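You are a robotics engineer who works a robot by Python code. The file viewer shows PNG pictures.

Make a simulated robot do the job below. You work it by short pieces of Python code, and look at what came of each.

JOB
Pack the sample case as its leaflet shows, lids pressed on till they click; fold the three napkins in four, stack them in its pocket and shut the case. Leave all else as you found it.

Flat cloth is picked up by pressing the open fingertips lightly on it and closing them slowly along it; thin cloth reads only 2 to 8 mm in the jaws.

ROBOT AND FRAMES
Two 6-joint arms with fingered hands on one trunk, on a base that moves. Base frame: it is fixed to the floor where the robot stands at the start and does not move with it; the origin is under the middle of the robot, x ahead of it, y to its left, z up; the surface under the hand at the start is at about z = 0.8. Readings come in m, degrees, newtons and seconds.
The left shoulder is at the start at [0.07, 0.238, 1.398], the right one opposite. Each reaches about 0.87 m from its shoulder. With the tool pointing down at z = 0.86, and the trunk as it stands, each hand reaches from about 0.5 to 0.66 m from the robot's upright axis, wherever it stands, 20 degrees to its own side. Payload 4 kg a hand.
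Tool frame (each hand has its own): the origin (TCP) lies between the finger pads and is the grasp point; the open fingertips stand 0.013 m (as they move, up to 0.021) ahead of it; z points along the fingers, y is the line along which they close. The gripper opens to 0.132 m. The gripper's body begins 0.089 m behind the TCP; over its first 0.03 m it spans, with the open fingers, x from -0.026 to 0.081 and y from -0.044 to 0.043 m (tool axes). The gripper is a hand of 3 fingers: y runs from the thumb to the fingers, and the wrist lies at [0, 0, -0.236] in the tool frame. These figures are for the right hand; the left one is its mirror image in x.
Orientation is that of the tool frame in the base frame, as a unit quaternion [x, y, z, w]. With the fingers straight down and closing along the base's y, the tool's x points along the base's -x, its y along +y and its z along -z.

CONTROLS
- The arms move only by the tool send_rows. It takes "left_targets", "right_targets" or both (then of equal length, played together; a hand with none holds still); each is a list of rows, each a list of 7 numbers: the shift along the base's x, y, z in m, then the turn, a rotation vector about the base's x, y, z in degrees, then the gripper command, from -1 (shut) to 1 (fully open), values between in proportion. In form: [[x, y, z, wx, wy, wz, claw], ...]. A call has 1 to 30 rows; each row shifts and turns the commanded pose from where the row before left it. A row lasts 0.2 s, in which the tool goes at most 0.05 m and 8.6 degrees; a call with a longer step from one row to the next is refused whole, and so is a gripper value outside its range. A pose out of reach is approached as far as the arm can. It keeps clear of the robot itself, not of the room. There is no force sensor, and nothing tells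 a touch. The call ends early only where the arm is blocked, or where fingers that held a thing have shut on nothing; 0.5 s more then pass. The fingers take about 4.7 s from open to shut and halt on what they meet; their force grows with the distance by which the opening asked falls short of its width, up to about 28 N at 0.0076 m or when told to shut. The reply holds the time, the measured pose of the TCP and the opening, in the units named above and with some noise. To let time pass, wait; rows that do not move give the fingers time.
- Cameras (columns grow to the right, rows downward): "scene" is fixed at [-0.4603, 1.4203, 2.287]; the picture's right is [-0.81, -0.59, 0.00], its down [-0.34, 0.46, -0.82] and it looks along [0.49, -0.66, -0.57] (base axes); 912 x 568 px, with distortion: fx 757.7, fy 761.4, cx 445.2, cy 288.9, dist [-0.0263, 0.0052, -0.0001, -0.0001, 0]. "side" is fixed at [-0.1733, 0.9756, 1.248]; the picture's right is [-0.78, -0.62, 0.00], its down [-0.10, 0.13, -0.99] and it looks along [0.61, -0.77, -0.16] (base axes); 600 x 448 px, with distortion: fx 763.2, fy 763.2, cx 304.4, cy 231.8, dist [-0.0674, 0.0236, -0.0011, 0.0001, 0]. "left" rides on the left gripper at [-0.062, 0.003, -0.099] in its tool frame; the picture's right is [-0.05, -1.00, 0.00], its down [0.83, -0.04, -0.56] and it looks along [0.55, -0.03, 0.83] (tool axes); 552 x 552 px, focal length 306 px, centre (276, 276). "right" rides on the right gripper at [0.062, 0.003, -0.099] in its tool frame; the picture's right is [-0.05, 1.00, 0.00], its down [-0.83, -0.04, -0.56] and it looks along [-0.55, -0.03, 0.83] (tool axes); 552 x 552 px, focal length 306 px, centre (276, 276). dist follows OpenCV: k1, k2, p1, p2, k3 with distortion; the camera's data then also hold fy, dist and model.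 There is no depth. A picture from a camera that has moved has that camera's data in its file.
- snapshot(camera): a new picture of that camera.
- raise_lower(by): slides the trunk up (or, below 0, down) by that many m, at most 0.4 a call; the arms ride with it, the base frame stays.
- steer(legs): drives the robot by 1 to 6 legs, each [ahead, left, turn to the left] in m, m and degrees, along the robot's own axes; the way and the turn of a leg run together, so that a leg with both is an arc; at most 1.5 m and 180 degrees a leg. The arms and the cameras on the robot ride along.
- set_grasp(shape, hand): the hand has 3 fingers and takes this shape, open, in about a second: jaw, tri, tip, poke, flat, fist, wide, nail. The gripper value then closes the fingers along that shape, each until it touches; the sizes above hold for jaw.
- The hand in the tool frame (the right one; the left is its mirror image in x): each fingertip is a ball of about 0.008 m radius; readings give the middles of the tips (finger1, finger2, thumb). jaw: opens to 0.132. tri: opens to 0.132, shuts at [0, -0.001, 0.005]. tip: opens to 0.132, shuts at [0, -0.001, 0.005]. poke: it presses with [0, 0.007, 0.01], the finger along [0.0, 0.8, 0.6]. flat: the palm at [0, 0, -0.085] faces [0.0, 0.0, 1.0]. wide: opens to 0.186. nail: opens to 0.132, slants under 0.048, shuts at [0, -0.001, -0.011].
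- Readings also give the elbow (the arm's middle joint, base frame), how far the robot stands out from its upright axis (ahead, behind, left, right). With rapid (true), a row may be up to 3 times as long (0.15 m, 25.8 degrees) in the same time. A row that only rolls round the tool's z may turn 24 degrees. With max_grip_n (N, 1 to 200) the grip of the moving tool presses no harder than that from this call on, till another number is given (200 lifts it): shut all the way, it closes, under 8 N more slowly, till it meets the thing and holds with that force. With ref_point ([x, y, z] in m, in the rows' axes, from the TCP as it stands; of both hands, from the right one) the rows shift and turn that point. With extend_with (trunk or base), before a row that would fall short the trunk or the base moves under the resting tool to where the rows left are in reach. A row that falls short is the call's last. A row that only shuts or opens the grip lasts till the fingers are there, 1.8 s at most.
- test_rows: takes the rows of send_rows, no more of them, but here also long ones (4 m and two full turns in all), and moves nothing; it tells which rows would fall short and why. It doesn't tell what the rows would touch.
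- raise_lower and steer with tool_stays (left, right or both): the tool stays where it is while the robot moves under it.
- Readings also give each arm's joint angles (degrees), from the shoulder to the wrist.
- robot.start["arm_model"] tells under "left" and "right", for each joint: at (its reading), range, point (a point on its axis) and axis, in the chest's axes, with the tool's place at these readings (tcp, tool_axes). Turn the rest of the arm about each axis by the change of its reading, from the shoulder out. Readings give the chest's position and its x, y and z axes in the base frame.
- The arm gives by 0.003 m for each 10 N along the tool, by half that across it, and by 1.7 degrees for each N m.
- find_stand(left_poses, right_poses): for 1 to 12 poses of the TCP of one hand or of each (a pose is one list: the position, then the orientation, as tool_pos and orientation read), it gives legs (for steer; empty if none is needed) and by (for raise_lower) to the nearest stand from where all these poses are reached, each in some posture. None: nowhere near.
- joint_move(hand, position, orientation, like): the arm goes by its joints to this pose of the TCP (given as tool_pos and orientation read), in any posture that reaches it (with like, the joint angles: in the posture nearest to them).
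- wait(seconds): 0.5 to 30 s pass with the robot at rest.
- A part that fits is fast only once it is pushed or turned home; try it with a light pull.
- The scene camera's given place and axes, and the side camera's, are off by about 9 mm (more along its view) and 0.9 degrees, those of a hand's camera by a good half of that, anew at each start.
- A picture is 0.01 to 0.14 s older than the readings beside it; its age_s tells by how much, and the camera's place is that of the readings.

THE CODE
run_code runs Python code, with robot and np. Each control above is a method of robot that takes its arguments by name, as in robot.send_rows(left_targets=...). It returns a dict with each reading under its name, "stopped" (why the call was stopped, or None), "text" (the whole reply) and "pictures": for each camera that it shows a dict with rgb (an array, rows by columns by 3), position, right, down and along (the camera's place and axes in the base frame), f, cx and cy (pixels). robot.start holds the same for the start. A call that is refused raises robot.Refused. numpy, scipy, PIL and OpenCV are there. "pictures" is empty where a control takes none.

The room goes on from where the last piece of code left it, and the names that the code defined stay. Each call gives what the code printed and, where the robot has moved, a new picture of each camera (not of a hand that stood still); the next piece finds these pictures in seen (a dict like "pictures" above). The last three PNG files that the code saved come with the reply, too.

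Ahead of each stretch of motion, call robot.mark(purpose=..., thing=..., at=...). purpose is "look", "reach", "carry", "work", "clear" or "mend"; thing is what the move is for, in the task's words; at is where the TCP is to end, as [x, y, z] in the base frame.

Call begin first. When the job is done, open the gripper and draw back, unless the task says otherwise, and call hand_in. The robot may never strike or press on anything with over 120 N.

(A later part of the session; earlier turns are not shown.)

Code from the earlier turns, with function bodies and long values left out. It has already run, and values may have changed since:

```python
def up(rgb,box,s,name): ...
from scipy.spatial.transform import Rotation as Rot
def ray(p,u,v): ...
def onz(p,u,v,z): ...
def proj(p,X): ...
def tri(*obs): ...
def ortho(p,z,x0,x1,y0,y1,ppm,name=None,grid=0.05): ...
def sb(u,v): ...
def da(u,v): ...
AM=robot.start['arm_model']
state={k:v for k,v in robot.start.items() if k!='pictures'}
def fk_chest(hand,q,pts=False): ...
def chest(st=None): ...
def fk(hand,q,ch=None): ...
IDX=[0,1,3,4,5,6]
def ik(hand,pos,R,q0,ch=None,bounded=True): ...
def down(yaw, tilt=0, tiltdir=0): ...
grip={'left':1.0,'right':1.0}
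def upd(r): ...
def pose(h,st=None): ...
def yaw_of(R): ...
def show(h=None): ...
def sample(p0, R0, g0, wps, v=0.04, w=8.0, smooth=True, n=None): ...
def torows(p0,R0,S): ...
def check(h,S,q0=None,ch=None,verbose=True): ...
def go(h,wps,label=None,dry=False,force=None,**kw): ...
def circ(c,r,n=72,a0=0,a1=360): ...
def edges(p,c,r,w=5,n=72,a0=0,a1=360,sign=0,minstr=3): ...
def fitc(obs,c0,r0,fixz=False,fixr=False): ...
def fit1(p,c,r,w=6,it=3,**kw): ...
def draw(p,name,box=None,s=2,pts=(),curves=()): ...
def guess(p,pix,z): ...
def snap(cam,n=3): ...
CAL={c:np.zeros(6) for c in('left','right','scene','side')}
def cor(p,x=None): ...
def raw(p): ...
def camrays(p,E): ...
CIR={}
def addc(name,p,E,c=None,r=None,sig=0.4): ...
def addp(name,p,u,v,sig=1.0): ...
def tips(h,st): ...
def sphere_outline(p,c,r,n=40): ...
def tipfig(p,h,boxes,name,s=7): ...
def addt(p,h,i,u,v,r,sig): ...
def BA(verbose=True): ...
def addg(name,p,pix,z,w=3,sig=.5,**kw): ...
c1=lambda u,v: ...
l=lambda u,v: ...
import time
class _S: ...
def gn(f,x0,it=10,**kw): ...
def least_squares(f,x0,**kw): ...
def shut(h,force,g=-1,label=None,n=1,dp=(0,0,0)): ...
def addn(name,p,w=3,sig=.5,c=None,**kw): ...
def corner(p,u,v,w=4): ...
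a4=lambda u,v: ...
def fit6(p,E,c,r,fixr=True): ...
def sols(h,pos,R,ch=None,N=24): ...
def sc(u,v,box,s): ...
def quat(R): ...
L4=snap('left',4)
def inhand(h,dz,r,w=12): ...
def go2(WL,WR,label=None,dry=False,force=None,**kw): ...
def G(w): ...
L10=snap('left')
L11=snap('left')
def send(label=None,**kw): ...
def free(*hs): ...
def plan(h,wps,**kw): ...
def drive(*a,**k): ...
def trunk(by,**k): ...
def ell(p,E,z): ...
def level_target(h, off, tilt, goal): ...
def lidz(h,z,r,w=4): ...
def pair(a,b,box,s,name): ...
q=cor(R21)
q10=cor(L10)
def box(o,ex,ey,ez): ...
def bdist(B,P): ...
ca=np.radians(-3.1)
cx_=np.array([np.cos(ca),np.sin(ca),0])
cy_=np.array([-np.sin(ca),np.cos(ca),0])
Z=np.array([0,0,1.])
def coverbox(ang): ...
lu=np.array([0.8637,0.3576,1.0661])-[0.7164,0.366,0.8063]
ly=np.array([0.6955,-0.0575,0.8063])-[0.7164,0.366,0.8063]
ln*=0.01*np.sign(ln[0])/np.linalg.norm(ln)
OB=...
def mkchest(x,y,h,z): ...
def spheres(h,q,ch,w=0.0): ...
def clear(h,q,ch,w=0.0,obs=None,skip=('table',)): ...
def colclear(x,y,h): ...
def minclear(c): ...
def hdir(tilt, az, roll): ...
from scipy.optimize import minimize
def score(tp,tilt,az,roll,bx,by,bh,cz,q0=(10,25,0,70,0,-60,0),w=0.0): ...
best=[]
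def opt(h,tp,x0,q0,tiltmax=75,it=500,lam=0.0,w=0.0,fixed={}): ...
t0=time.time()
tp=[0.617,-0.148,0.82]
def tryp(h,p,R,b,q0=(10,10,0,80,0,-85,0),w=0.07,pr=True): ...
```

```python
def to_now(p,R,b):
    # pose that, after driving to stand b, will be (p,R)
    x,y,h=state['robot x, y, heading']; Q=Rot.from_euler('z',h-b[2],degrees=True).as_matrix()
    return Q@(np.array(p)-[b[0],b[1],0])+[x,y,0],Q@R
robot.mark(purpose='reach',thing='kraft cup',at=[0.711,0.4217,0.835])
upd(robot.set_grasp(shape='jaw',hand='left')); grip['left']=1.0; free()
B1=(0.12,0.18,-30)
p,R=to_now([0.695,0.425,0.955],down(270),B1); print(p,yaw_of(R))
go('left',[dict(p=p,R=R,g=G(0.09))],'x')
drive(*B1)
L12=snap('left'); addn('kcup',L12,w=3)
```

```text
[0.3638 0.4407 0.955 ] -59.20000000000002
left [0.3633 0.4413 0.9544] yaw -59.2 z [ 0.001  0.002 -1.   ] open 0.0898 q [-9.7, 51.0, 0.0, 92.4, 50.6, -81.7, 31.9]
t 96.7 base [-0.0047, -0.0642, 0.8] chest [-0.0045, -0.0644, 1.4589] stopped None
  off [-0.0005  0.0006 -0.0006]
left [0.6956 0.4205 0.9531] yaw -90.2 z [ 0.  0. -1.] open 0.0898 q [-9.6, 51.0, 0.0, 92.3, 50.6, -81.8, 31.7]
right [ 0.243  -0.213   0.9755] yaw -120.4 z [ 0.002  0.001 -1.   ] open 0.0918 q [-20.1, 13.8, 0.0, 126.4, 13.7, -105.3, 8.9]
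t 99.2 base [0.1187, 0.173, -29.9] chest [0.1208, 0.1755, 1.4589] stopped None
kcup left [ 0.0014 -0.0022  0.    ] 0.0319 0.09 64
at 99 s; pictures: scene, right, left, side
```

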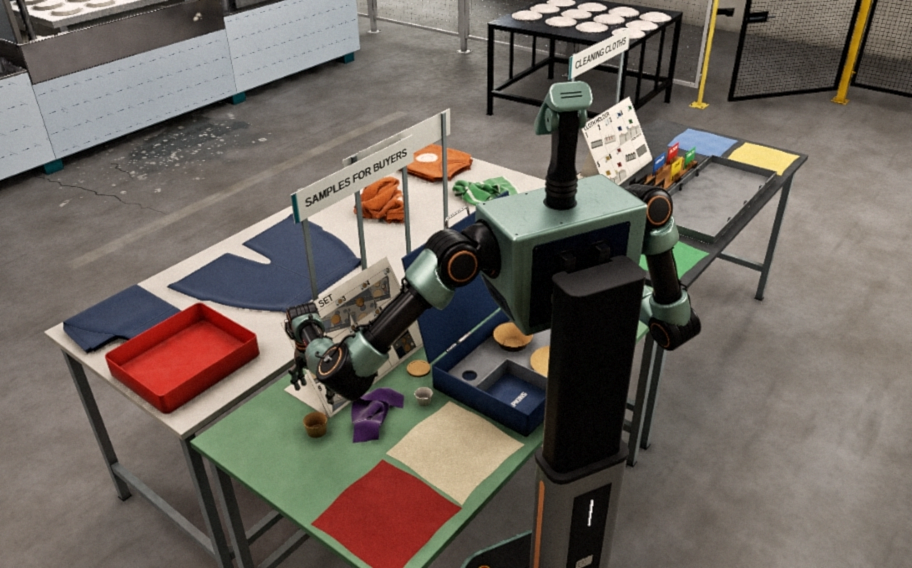

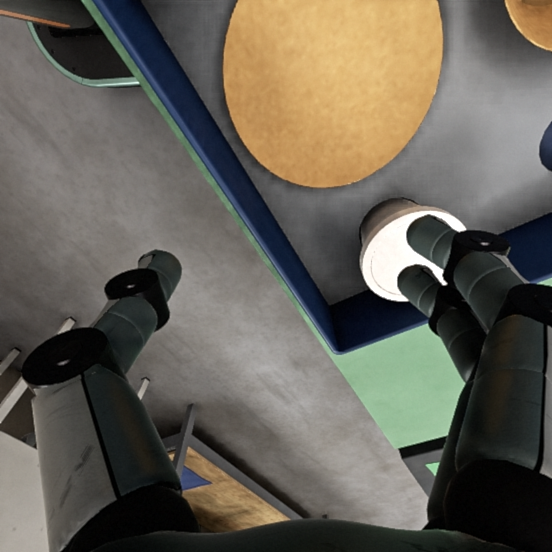

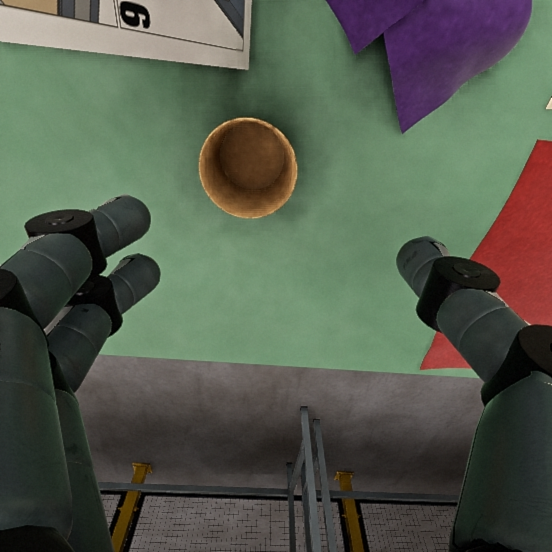

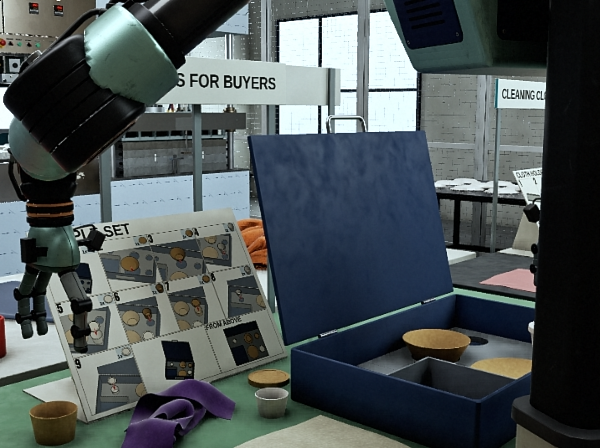

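```python
BA(0); c=CIR['kcup']; print(c,CAL['left'])
c=np.array([0.7122,0.420])
go('left',[dict(p=[c[0],c[1],0.885],R=down(270),g=G(0.086)),dict(p=[c[0],c[1],0.836],v=0.025,g=G(0.08))],'atkcup')
L13,f_,s_,E=inhand('left',0.0075,0.032,w=6)
```

```text
[0.7118 0.4207 0.8429 0.0316] [-0.4393  1.8298  8.9824 -0.1058  0.199   0.3293]
left [0.7109 0.4186 0.8375] yaw -90.2 z [ 0.001  0.001 -1.   ] open 0.0802 q [2.5, 34.2, 0.0, 65.1, 36.0, -71.9, 15.5]
t 101.1 base [0.1187, 0.173, -29.9] chest [0.1194, 0.174, 1.4589] stopped None
  off [-0.0013 -0.0014  0.0015]
in hand flat [ 0.001  -0.0004  0.0075] 0.0307 | 6dof [0.001  0.002  0.0037] [-0.1 -0.2] 0.11
at 101 s; pictures: scene, left, side
```

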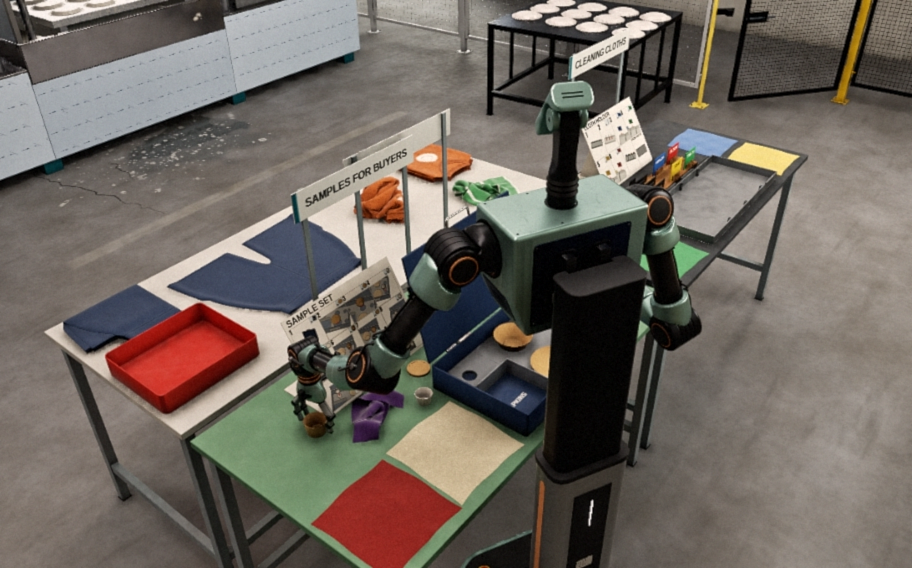

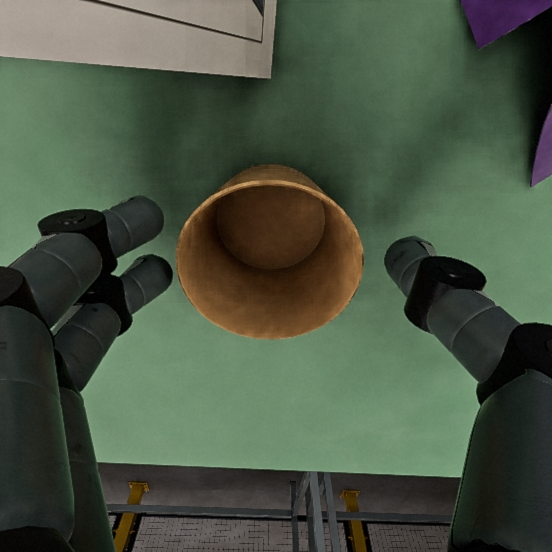

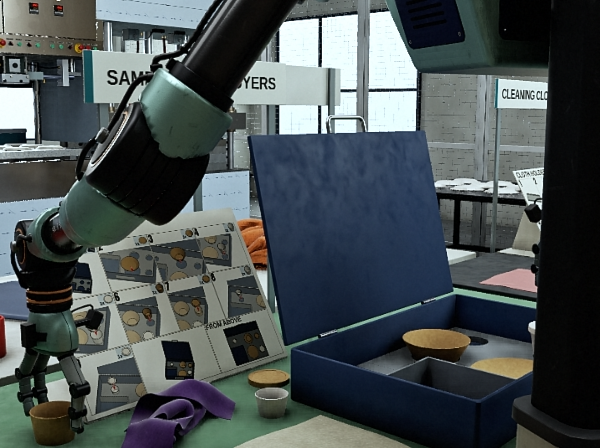

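```python
send('x',left_targets=[[0.001,0.0012,-0.002,0,0,0,G(0.072)],[0,0,0,0,0,0,G(0.050)]],max_grip_n=8); show('left'); print(state['left_fingertips']); free()
zk=pose('left')[0][2]
hk=CIR['hk']; B2=(0.0,-0.29,-30)
robot.mark(purpose='carry',thing='kraft cup',at=[hk[0],hk[1],0.84])
p,R=to_now([0.375,-0.225,0.955],down(270),B2); print(p)
p0=pose('left')[0]
W=[dict(p=p0+[0,0,0.02],R=down(270),v=0.015),dict(p=p0+[-0.03,-0.005,0.09]),dict(p=p,R=R)]
go('left',W,dry=True)
go('left',W,'kcup up')
L14,f_,s_,E=inhand('left',0.0075,0.0316,w=6)
```

```text
left [0.7112 0.4194 0.8354] yaw -90.1 z [ 0.001  0.001 -1.   ] open 0.0541 q [2.7, 34.0, 0.0, 64.4, 36.0, -71.5, 15.1]
t 102.6 base [0.1187, 0.173, -29.9] chest [0.1193, 0.174, 1.4589] stopped None
[[-0.0122, 0.0337, 0.0059], [0.0121, 0.0356, 0.0046], [0.0005, -0.0354, 0.0038]]
[0.4936 0.2387 0.955 ]
left n 11 maxerr 0.00 qmin [ -21.    2.    0.   65.    2. -103.   16.] qmax [  3.  45.   0. 124.  45. -73.  42.] end [ -21.    2.    0.  124.    2. -103.   31.]
every row is in reach
left fingertips at the last pose, as now bent (base frame): [[0.528, 0.227, 0.95], [0.529, 0.251, 0.95], [0.458, 0.238, 0.951]]
left [0.494  0.2378 0.9541] yaw -89.7 z [-0.003 -0.    -1.   ] open 0.0534 q [-21.7, 2.1, 0.0, 124.5, 2.1, -102.7, 31.6]
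t 106.0 base [0.1187, 0.173, -29.9] chest [0.1183, 0.1734, 1.4589] stopped None
  off [ 0.0004 -0.0009 -0.0009]
in hand flat [-0.001   0.0005  0.0075] 0.0315 | 6dof [-0.0009  0.0006  0.0072] [ 0.5 -0.1] 0.15
at 106 s; pictures: scene, left, side
```

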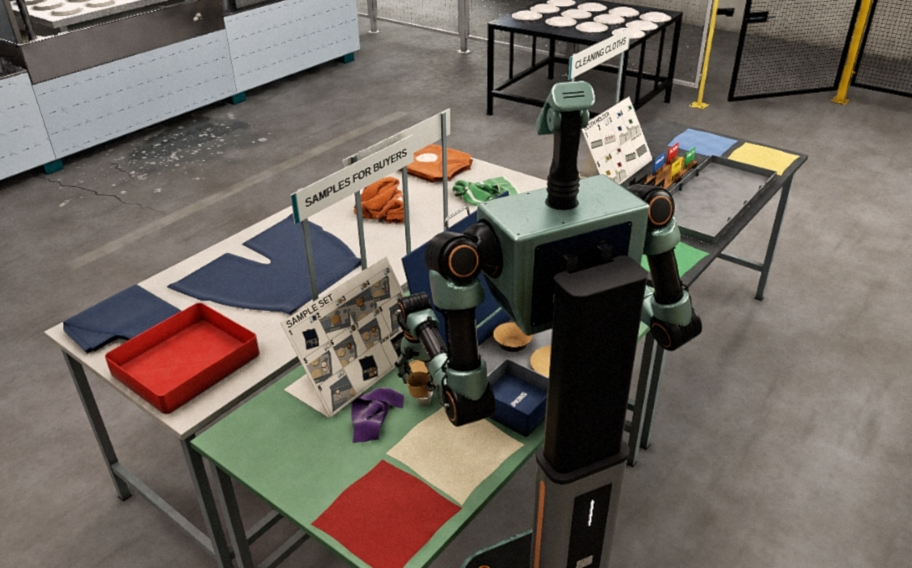

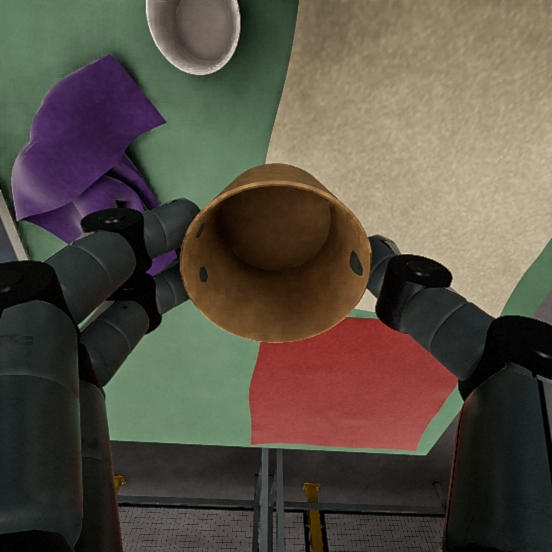

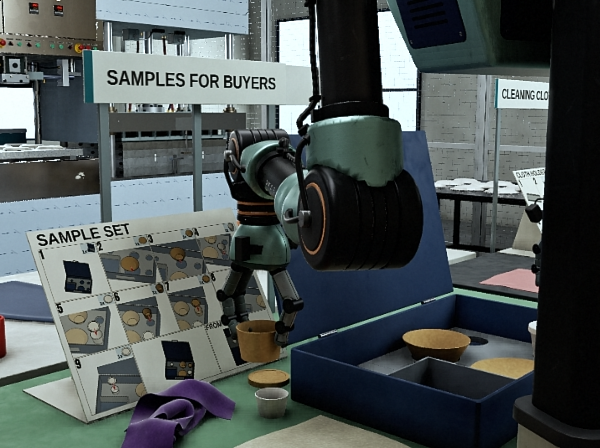

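```python
drive(*B2)
T=np.array([hk[0]+0.001,hk[1]-0.0005,zk+0.0045])
W=[dict(p=T+[-0.012,0.012,0.10],R=down(270)),dict(p=T+[0,0,0.05])]
go('left',W+[dict(p=T)],dry=True)
go('left',W,'kcup over')
L15,f_,s_,E=inhand('left',0.0075,0.0316,w=4)
draw(cor(L15),'a.png',s=2,curves=[circ(CIR['hk'],CIR['hk'][3]),circ([0.4601,-0.1886,0.85],0.0603),circ([0.2995,-0.3141,0.8723],0.0411)])
```

```text
left [ 0.3695 -0.2286  0.9542] yaw -90.6 z [-0.001 -0.001 -1.   ] open 0.0534 q [-21.8, 2.2, 0.0, 124.6, 2.2, -102.8, 31.6]
right [ 0.1098 -0.6774  0.9757] yaw -121.3 z [ 0.002  0.001 -1.   ] open 0.0918 q [-20.1, 13.8, 0.0, 126.4, 13.7, -105.3, 8.9]
t 109.1 base [-0.0048, -0.2901, -31.0] chest [-0.0069, -0.2869, 1.4589] stopped None
left n 7 maxerr 0.00 qmin [ -18.   -5.    0.   83.   -5. -103.   29.] qmax [  1.   1.   0. 121.   1. -84.  31.] end [  1.  -4.   0.  83.  -4. -84.  31.]
every row is in reach
left fingertips at the last pose, as now bent (base frame): [[0.489, -0.331, 0.835], [0.489, -0.307, 0.835], [0.419, -0.319, 0.836]]
left [ 0.4539 -0.3193  0.8905] yaw -90.2 z [-0.003  0.    -1.   ] open 0.0534 q [-0.9, -4.5, 0.0, 94.2, -4.5, -93.3, 30.5]
t 111.3 base [-0.0049, -0.2903, -31.0] chest [-0.0072, -0.2902, 1.4589] stopped None
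  off [-0.001  -0.0012  0.0006]
in hand flat [-0.0011  0.0006  0.0075] 0.0315 | 6dof [-0.0011  0.0009  0.007 ] [ 0.2 -0.3] 0.08
at 111 s; pictures: scene, right, left, side, a.png
```

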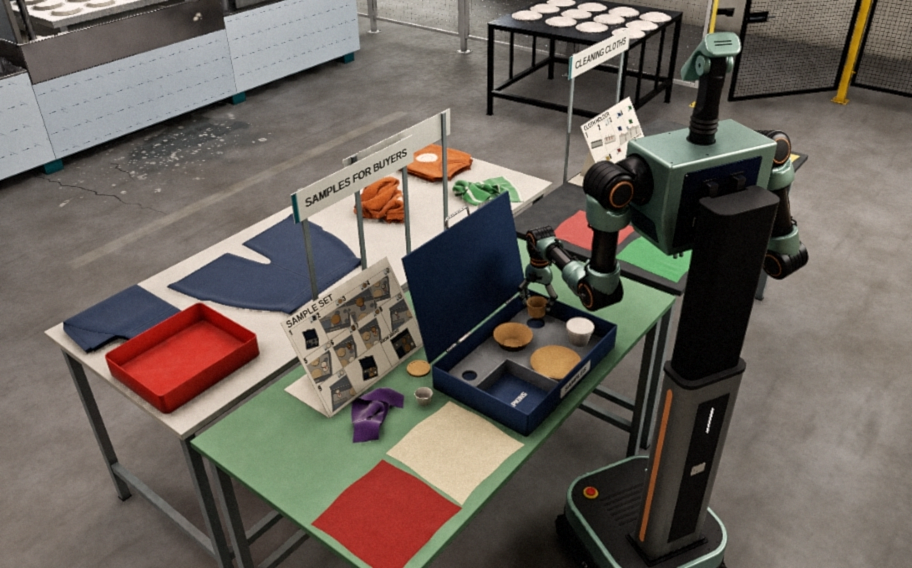

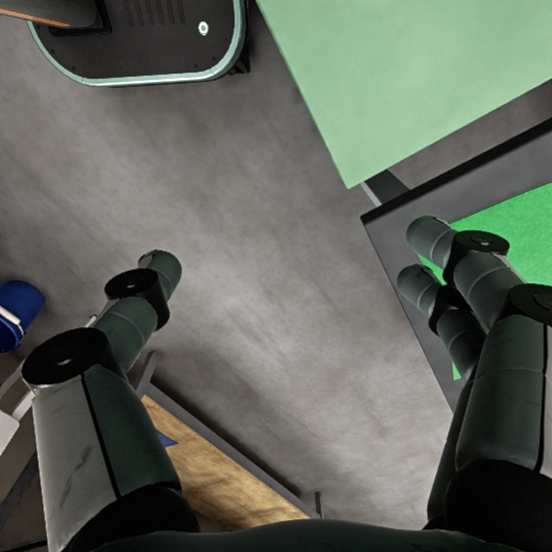

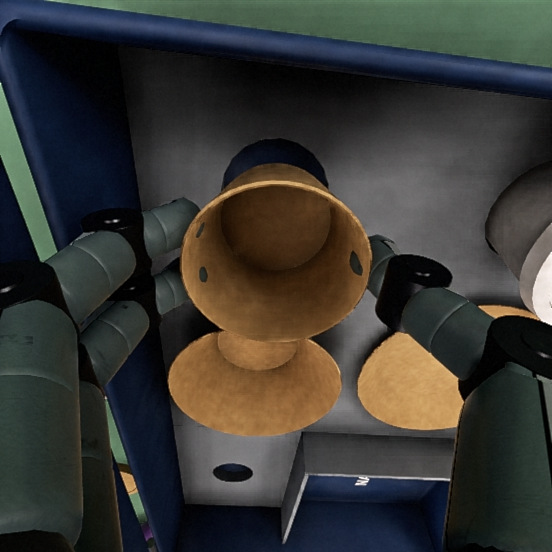

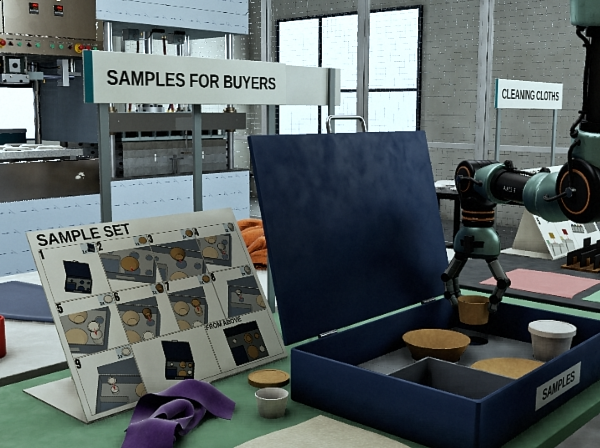

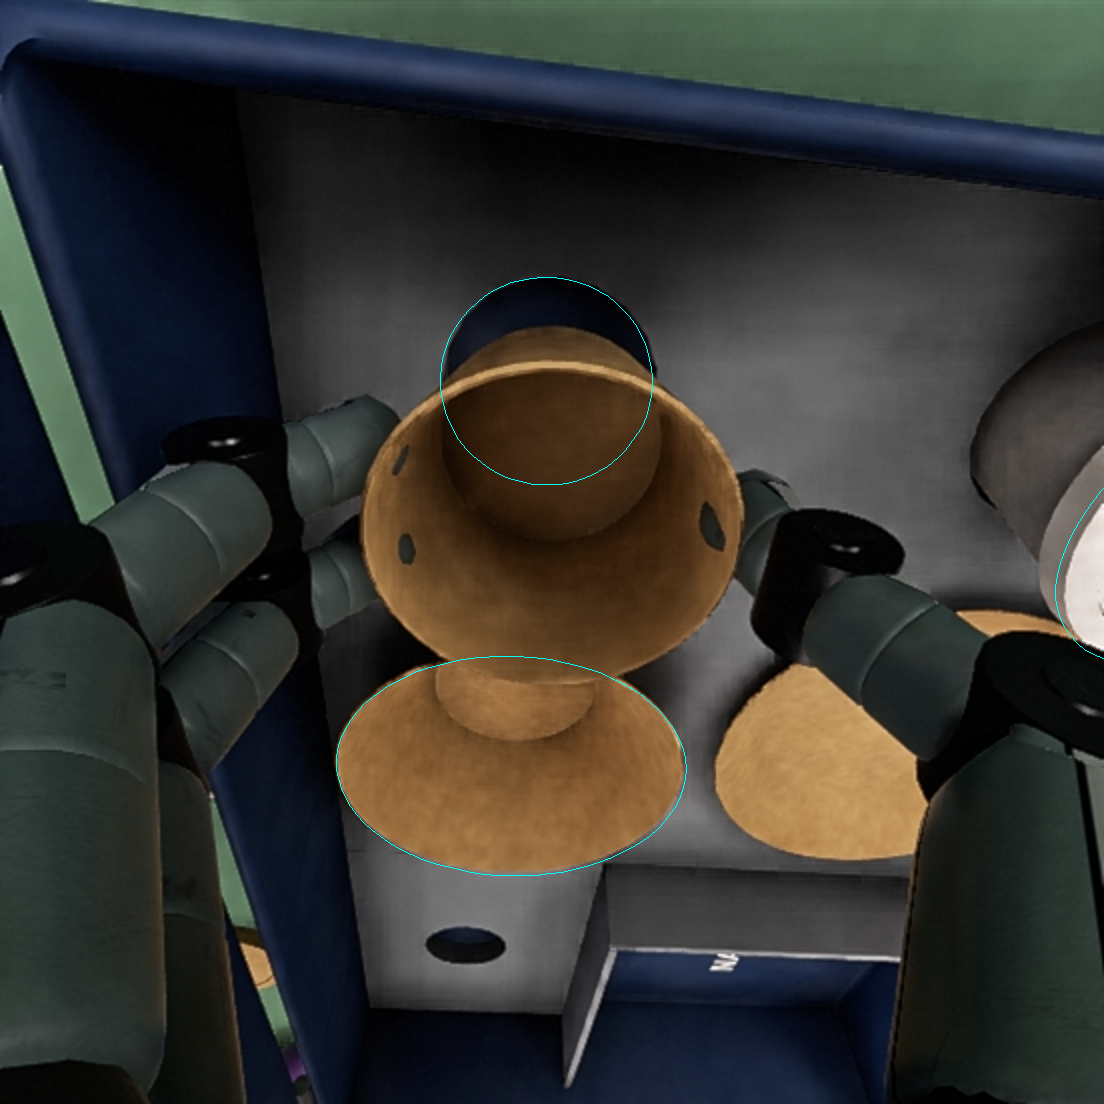

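```python
free(); T=np.array([0.454,-0.3183,zk+0.0045])
go('left',[dict(p=T+[0,0,0.02],R=down(270),v=0.025),dict(p=T,v=0.012)],'kcup in')
robot.mark(purpose='clear',thing='kraft cup',at=[0.375,-0.225,0.955])
send('x',left_targets=[[0,0,0,0,0,0,G(0.075)]]); show('left')
L16,f_,s_,E=inhand('left',0.0075,0.0316,w=4); kc=pose('left')[0]+s_; print(kc,pose('left')[0]+f_)
draw(cor(L16),'a.png',(150,130,430,360),4.5,pts=[E])
```

```text
left [ 0.4551 -0.3181  0.8398] yaw -90.0 z [-0.003  0.    -1.   ] open 0.0534 q [0.3, -3.7, 0.0, 83.7, -3.6, -84.0, 31.2]
t 112.4 base [-0.0049, -0.2903, -31.0] chest [-0.0072, -0.2901, 1.4589] stopped None
  off [ 0.0011  0.0002 -0.0001]
left [ 0.4547 -0.3179  0.8399] yaw -90.2 z [-0.003  0.    -1.   ] open 0.0741 q [0.2, -3.6, 0.0, 83.9, -3.6, -84.1, 31.2]
t 113.6 base [-0.0049, -0.2903, -31.0] chest [-0.0072, -0.2901, 1.4589] stopped None
in hand flat [-0.0008  0.0004  0.0075] 0.0317 | 6dof [-0.0009  0.0004  0.0075] [-0.2 -0.3] 0.06
[ 0.4538 -0.3175  0.8474] [ 0.4539 -0.3175  0.8474]
at 114 s; pictures: scene, left, side, a.png
```

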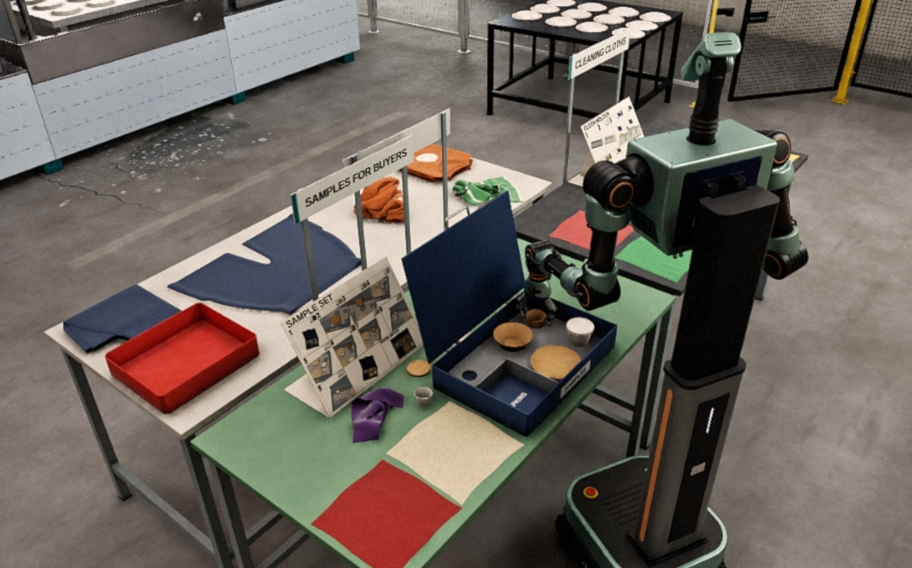

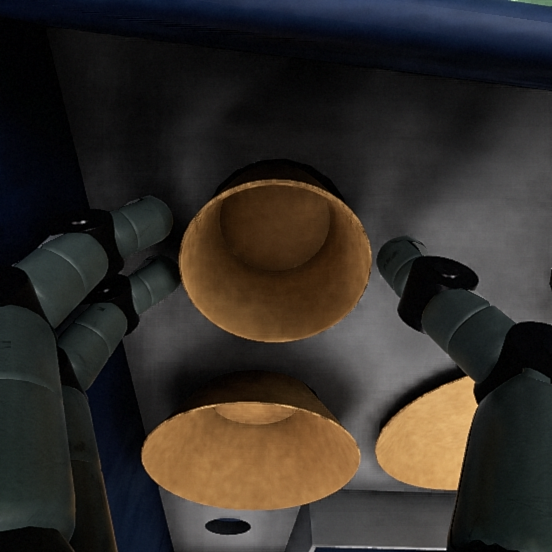

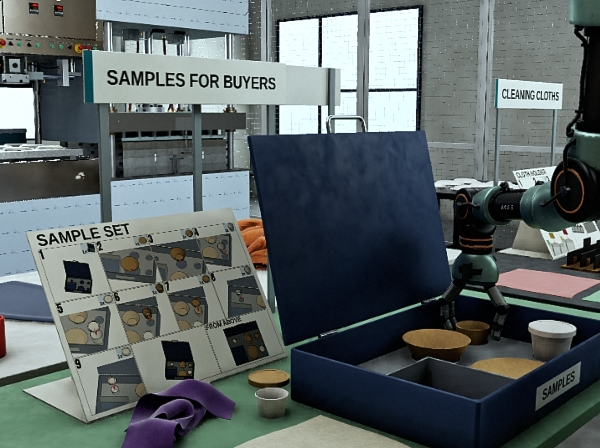

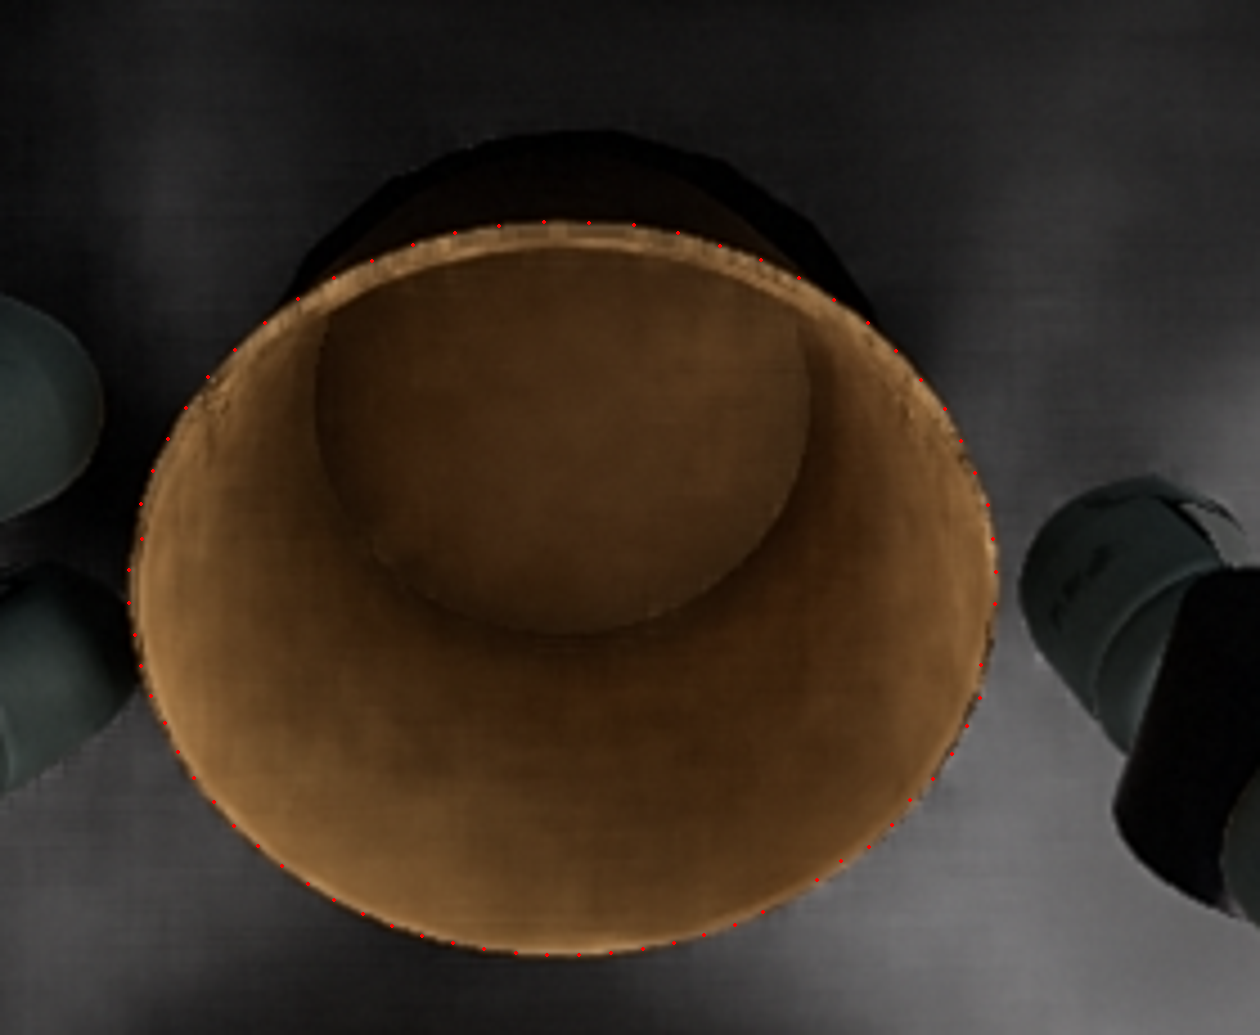

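```python
go('left',[dict(p=[0.4545,-0.318,0.885],R=down(270),v=0.025,g=G(0.075)),dict(p=[0.43,-0.30,0.945],g=G(0.05)),dict(p=[0.375,-0.22,0.955],g=G(0.014))],'x')
B1=(0.125,0.175,-32)
drive(*B1)
def tipose(c,R,w=0.014,h='left'):
    # TCP pose that puts the lowest fingertip's underside at c
    T=[np.array([x,0.008+w/2,0.005]) for x in(.012,-.012)]+[np.array([0,-0.009-w/2,0.004])]
    t=min(T,key=lambda t:(R@t)[2]); return np.array(c)+[0,0,0.0087]-R@t
def pathclear(h,wps,w=0.0,obs=None,ch=None,q0=None,start=None,**kw):
    S=sample(*start,wps,**kw) if start else plan(h,wps,**kw)[0]
    qs,es=check(h,S,q0,ch); worst={}
    for i,(q_,s) in enumerate(zip(qs,S)):
        for k,v in clear(h,q_,ch or chest(),w if w is not None else (s[2]+1)*.066,obs).items():
            if k not in worst or v[0]<worst[k][0]: worst[k]=(v[0],v[1],'row',i)
    print('  ',{k:v for k,v in worst.items() if v[0]<0.08}); return qs
Ra=hdir(32,-97,180); Rb=hdir(15,-95,180)
WA=[dict(p=[0.59,0.20,0.93],R=hdir(15,-95,180)),dict(p=[0.635,0.13,0.88],R=hdir(28,-97,180)),dict(p=tipose([0.640,0.069,0.83],Ra),R=Ra)]
WD=[dict(p=tipose([0.640,0.069,0.8085],Ra),R=Ra),dict(p=tipose([0.645,0.172,0.8085],Rb),R=Rb)]
pathclear('left',WA+WD,w=0.014); go('left',WA+WD,dry=True)
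```

```text
left [ 0.3757 -0.22    0.9554] yaw -89.5 z [ 0.004 -0.001 -1.   ] open 0.018 q [-22.0, 6.7, 0.0, 124.8, 6.4, -102.3, 35.2]
t 115.6 base [-0.0049, -0.2904, -31.0] chest [-0.0075, -0.2901, 1.4589] stopped None
  off [0.0007 0.     0.0004]
left [0.5103 0.2371 0.9547] yaw -90.8 z [ 0.001 -0.004 -1.   ] open 0.0133 q [-22.0, 6.5, 0.0, 124.6, 6.2, -102.2, 35.1]
right [ 0.2339 -0.2162  0.9755] yaw -122.6 z [ 0.003  0.004 -1.   ] open 0.0918 q [-20.1, 13.8, 0.0, 126.4, 13.7, -105.3, 8.9]
t 119.0 base [0.1269, 0.1764, -32.1] chest [0.1258, 0.1765, 1.4589] stopped None
left n 11 maxerr 0.00 qmin [ -19.    6.    0.   69.   13. -100.   12.] qmax [  6.  19.   0. 121.  40. -65.  36.] end [  1.  10.   0.  77.  25. -73.  21.]
   {'cover': (-0.003, 38, 'row', 6), 'case': (0.012, 38, 'row', 7), 'leaf': (0.044, 30, 'row', 7)}
left n 11 maxerr 0.00 qmin [ -19.    6.    0.   69.   13. -100.   12.] qmax [  6.  19.   0. 121.  40. -65.  36.] end [  1.  10.   0.  77.  25. -73.  21.]
every row is in reach
left fingertips at the last pose, as now bent (base frame): [[0.642, 0.148, 0.823], [0.644, 0.17, 0.816], [0.613, 0.162, 0.821]]
at 119 s; pictures: scene, right, left, side
```

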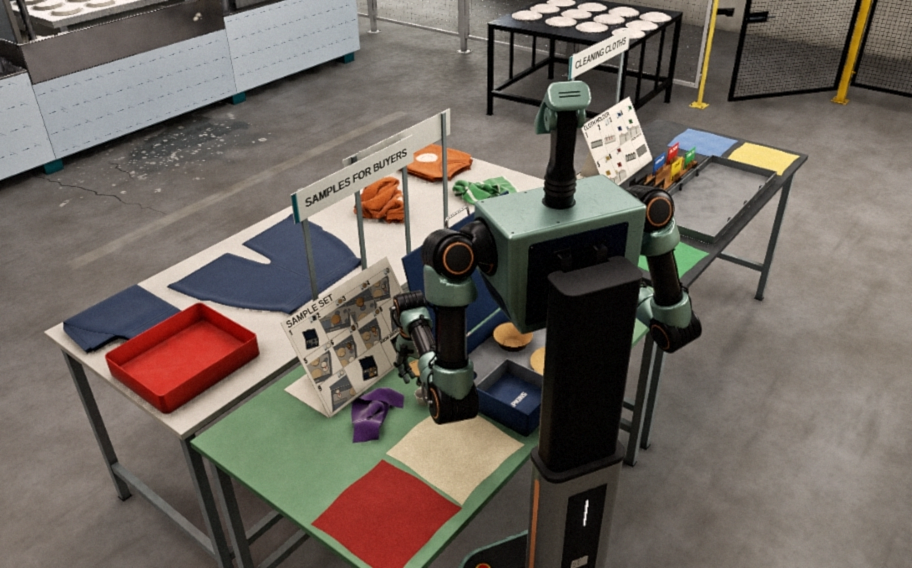

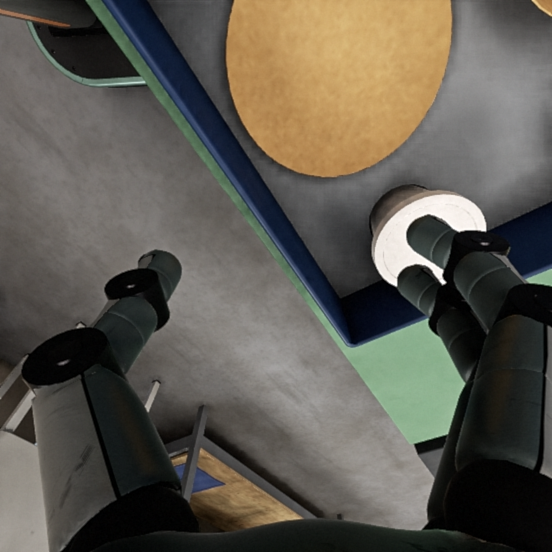

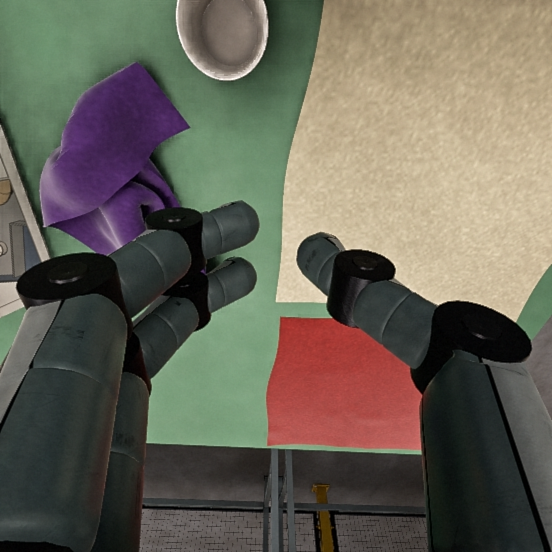

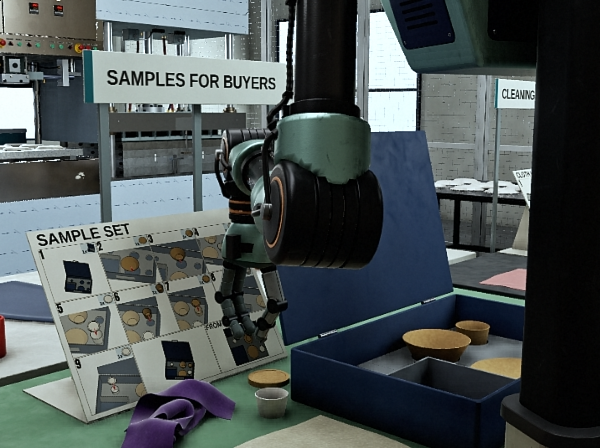

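```python
Ra=hdir(35,-108,180); Rb=hdir(15,-100,180)
WA=[dict(p=[0.60,0.215,0.92],R=hdir(16,-105,180)),dict(p=[0.642,0.14,0.87],R=hdir(30,-108,180)),dict(p=tipose([0.648,0.072,0.826],Ra),R=Ra)]
WD=[dict(p=tipose([0.648,0.072,0.8085],Ra),R=Ra),dict(p=tipose([0.648,0.176,0.8085],Rb),R=Rb)]
pathclear('left',WA+WD,w=0.014,v=0.015)
```

```text
left n 27 maxerr 0.00 qmin [ -21.    8.    0.   58.    9. -101.   -4.] qmax [ 12.  23.   0. 123.  47. -69.  35.] end [  2.  11.   0.  76.  26. -74.  16.]
   {'cover': (0.014, 38, 'row', 18), 'case': (0.028, 38, 'row', 18), 'leaf': (0.032, 30, 'row', 19)}
at 119 s; pictures: none, as the robot has not moved
```

```python
robot.mark(purpose='reach',thing='kraft lid',at=[float(x) for x in tipose([0.648,0.072,0.8085],Ra)])
go('left',WA,'over klid',v=0.03); print(np.array(tips('left',state)))
L17=snap('left'); D8=snap('side',3)
draw(cor(L17),'a.png',s=2,curves=[circ(CIR['klid'],0.0352),circ(CIR['slid'],0.0285)])
draw(cor(D8),'b.png',(170,220,350,420),5)
```

```text
left [0.6313 0.0684 0.8456] yaw -108.1 z [-0.176 -0.544 -0.82 ] open 0.0133 q [10.3, 8.6, 0.0, 64.0, 45.1, -71.5, -0.8]
t 121.6 base [0.1269, 0.1764, -32.1] chest [0.1263, 0.1745, 1.4589] stopped None
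  off [-0.0003 -0.0016 -0.0001]
[[0.6422 0.052  0.8478]
 [0.6476 0.0691 0.8342]
 [0.6149 0.0707 0.842 ]]
at 122 s; pictures: scene, left, side, a.png, b.png
```

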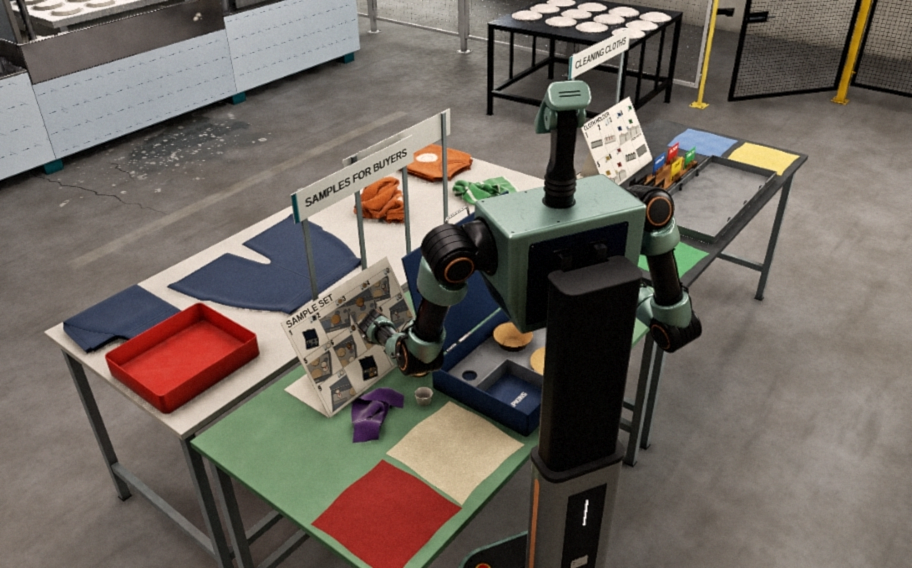

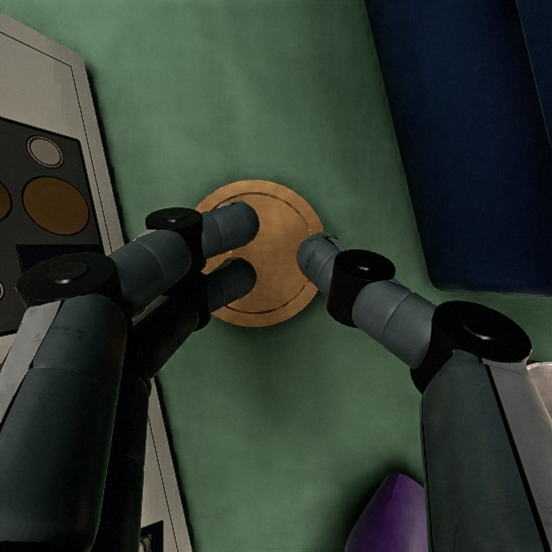

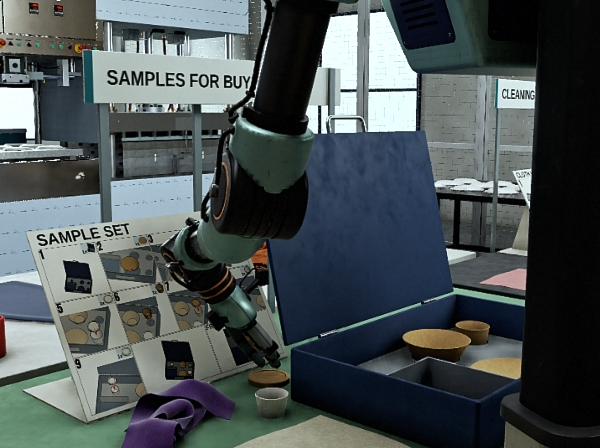

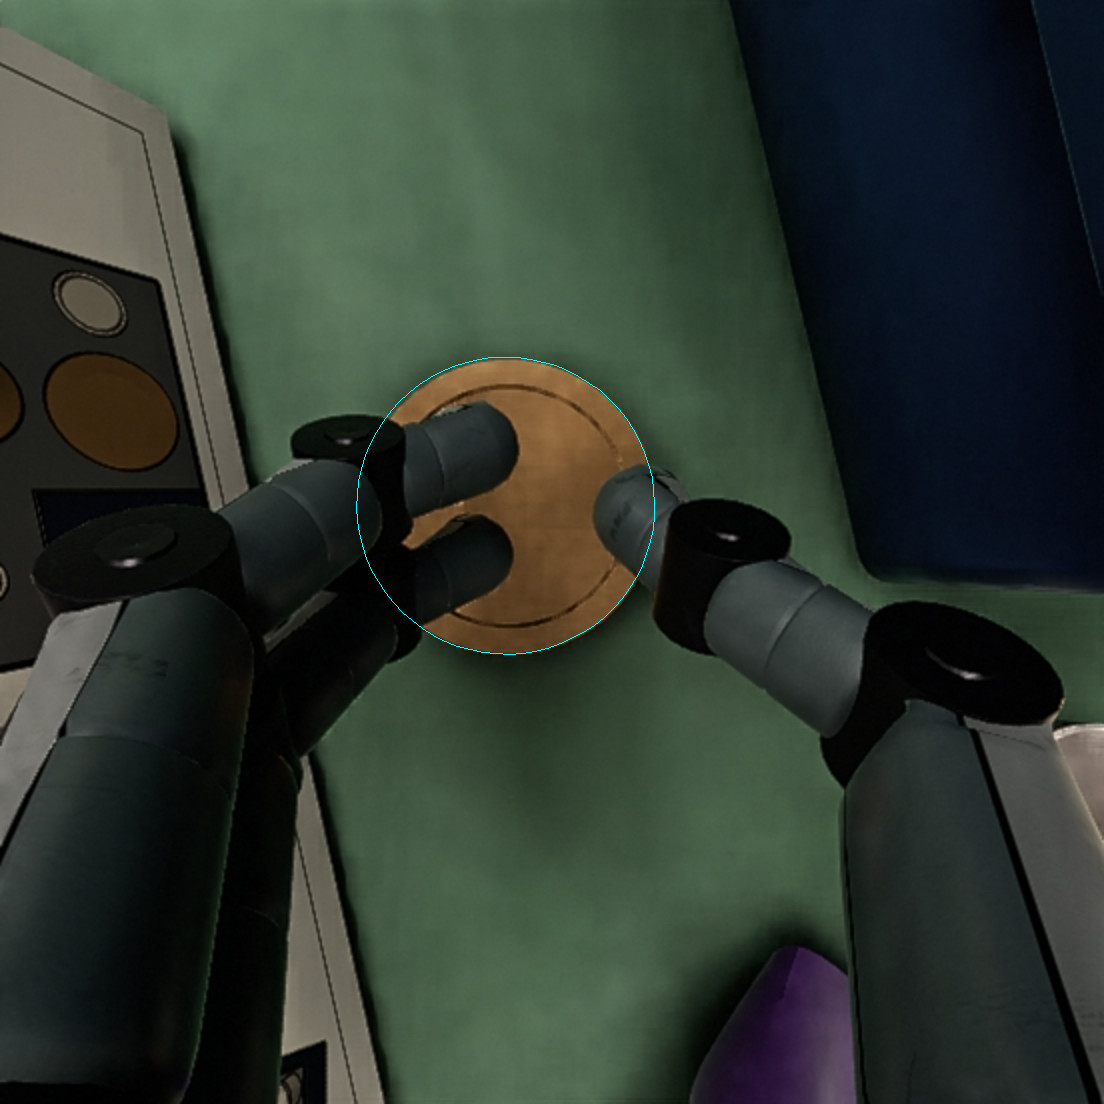

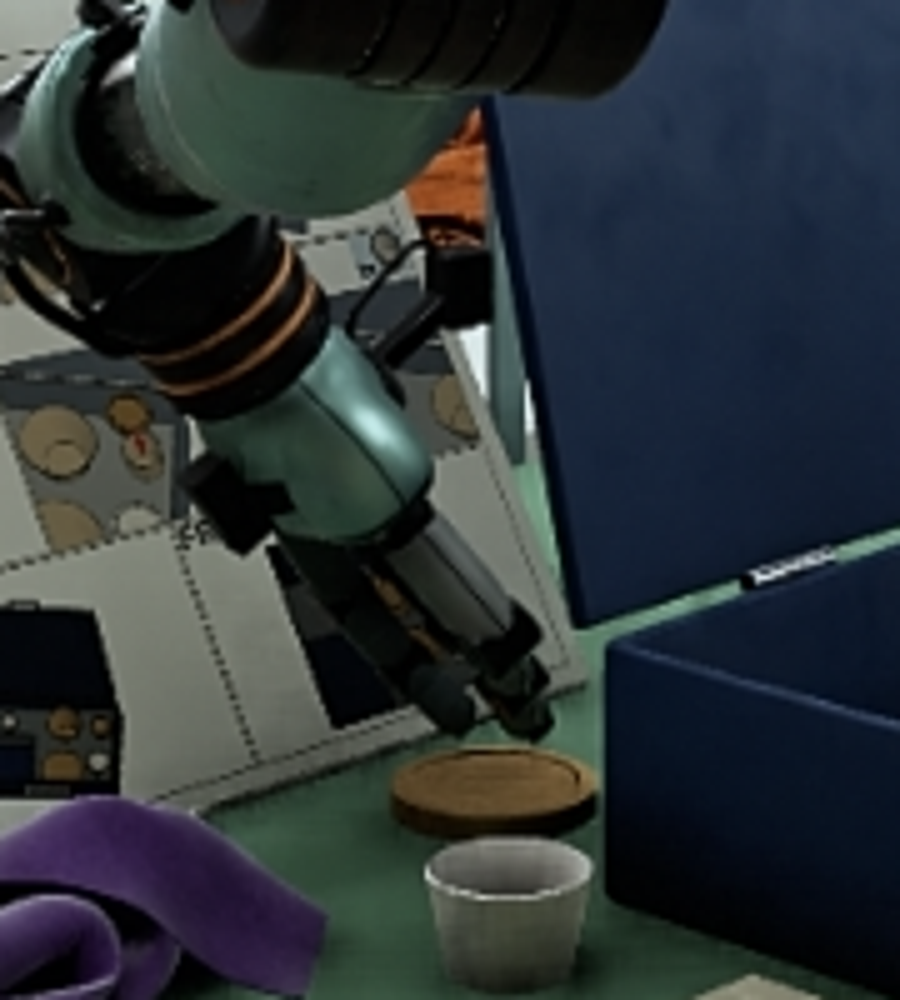

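```python
free(); robot.mark(purpose='work',thing='kraft lid',at=[float(x) for x in tipose([0.648,0.176,0.809],Rb)])
go('left',[dict(p=tipose([0.648,0.071,0.809],Ra),R=Ra,v=0.007)],'x')
go('left',[dict(p=tipose([0.648,0.176,0.809],Rb),R=Rb,v=0.013)],'klid dragged'); print(np.array(tips('left',state)))
L18=snap('left')
```

```text
left [0.6326 0.069  0.8311] yaw -108.1 z [-0.174 -0.547 -0.819] open 0.0139 q [11.8, 8.3, 0.0, 59.1, 45.9, -68.9, -3.7]
t 122.7 base [0.1269, 0.1764, -32.1] chest [0.1253, 0.1747, 1.459] stopped None
  off [ 0.001  -0.      0.0024]
left [0.6323 0.167  0.828 ] yaw -100.0 z [-0.039 -0.255 -0.966] open 0.0139 q [1.0, 11.3, 0.0, 77.8, 26.1, -73.9, 16.2]
t 125.0 base [0.1269, 0.1764, -32.1] chest [0.1251, 0.1747, 1.4589] stopped None
  off [ 0.0009 -0.0015  0.0024]
[[0.6455 0.1523 0.826 ]
 [0.6474 0.1742 0.8199]
 [0.616  0.1684 0.8235]]
at 125 s; pictures: scene, left, side
```

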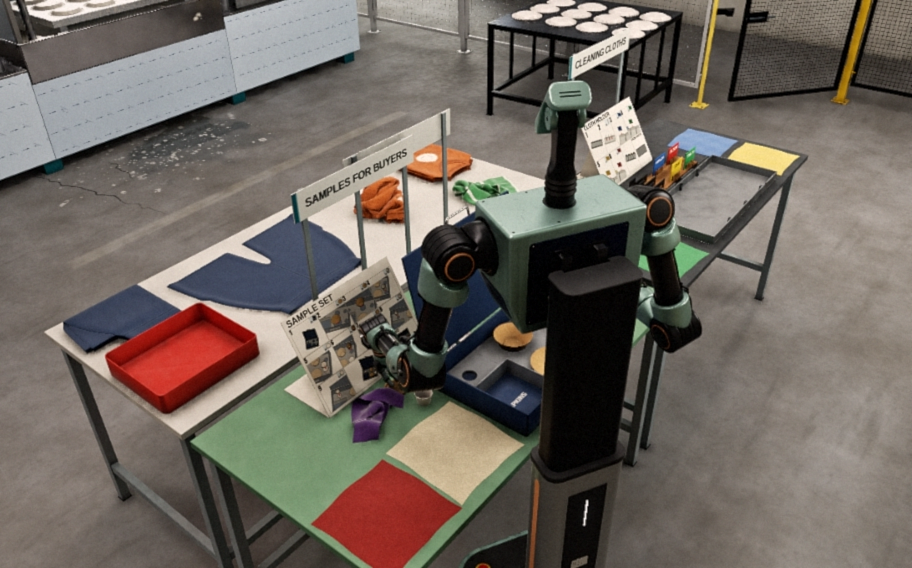

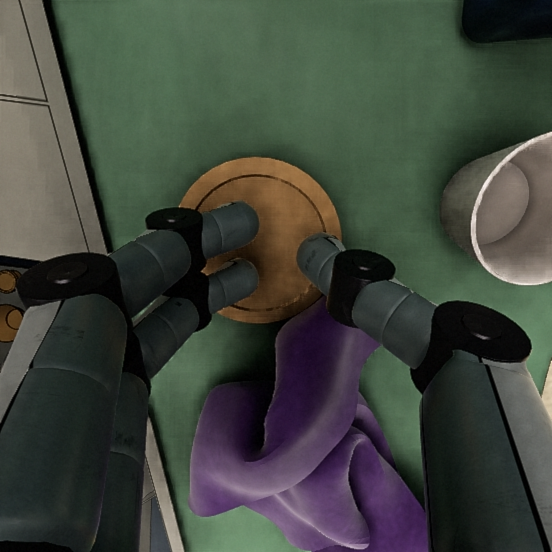

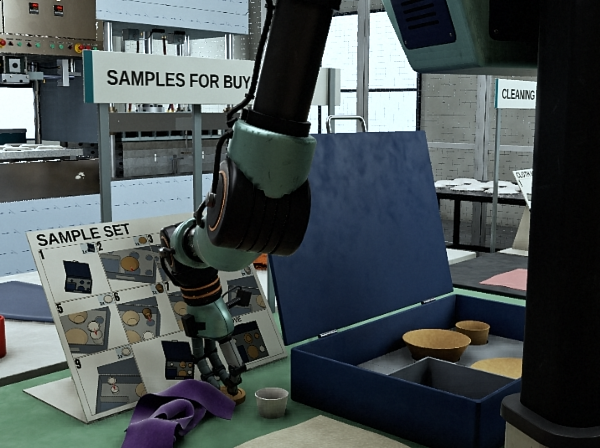

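```python
q=cor(L18); cc,rr,e,E=fit1(q,np.array([0.638,0.162,0.8088]),0.0352,w=10,a0=-190,a1=0,it=3); kl=fitc([(q,E)],cc,0.035,fixz=True,fixr=True)[0]; print(cc,rr,kl)
Rg=hdir(2,-77,180)
W=[dict(p=pose('left')[0]+[0,0,0.008],v=0.008),dict(p=[kl[0],kl[1]+0.003,0.838],R=hdir(6,-80,180),g=G(0.082),n=10),dict(p=[kl[0],kl[1],0.830],R=Rg,n=2),dict(p=[kl[0],kl[1],0.816],v=0.008)]
pathclear('left',W,w=None)
robot.mark(purpose='reach',thing='kraft lid',at=[kl[0],kl[1],0.814])
go('left',W,'at klid'); print(np.array(tips('left',state)))
L19,f_,s_,E=inhand('left',0.8088-pose('left')[0][2],0.035,w=4); print(pose('left')[0]+s_)
```

```text
[0.6387 0.1654 0.8088] 0.034910402173093505 [0.6388 0.1655 0.8088]
left n 17 maxerr 0.00 qmin [  1.   4.   0.  72.   6. -79.  16.] qmax [  6.  11.   0.  80.  26. -74.  44.] end [  6.   4.   0.  72.   6. -77.  43.]
   {'cover': (0.009, 18, 'row', 14), 'case': (0.043, 38, 'row', 14), 'leaf': (0.013, 36, 'row', 16)}
left [0.6386 0.1659 0.8159] yaw -76.9 z [ 0.008 -0.032 -0.999] open 0.0806 q [5.5, 4.3, 0.0, 73.2, 5.8, -77.4, 43.5]
t 128.6 base [0.1269, 0.1764, -32.1] chest [0.1259, 0.1748, 1.4589] stopped None
  off [-0.0002  0.0004 -0.0001]
[[0.6881 0.1649 0.8115]
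 [0.6838 0.1885 0.8104]
 [0.5904 0.1547 0.8116]]
in hand flat [ 0.0008 -0.0005 -0.0071] 0.0346 | 6dof [ 0.0006  0.0001 -0.0082] [-0.5  0.4] 0.05
[0.6392 0.166  0.8077]
at 129 s; pictures: scene, left, side
```

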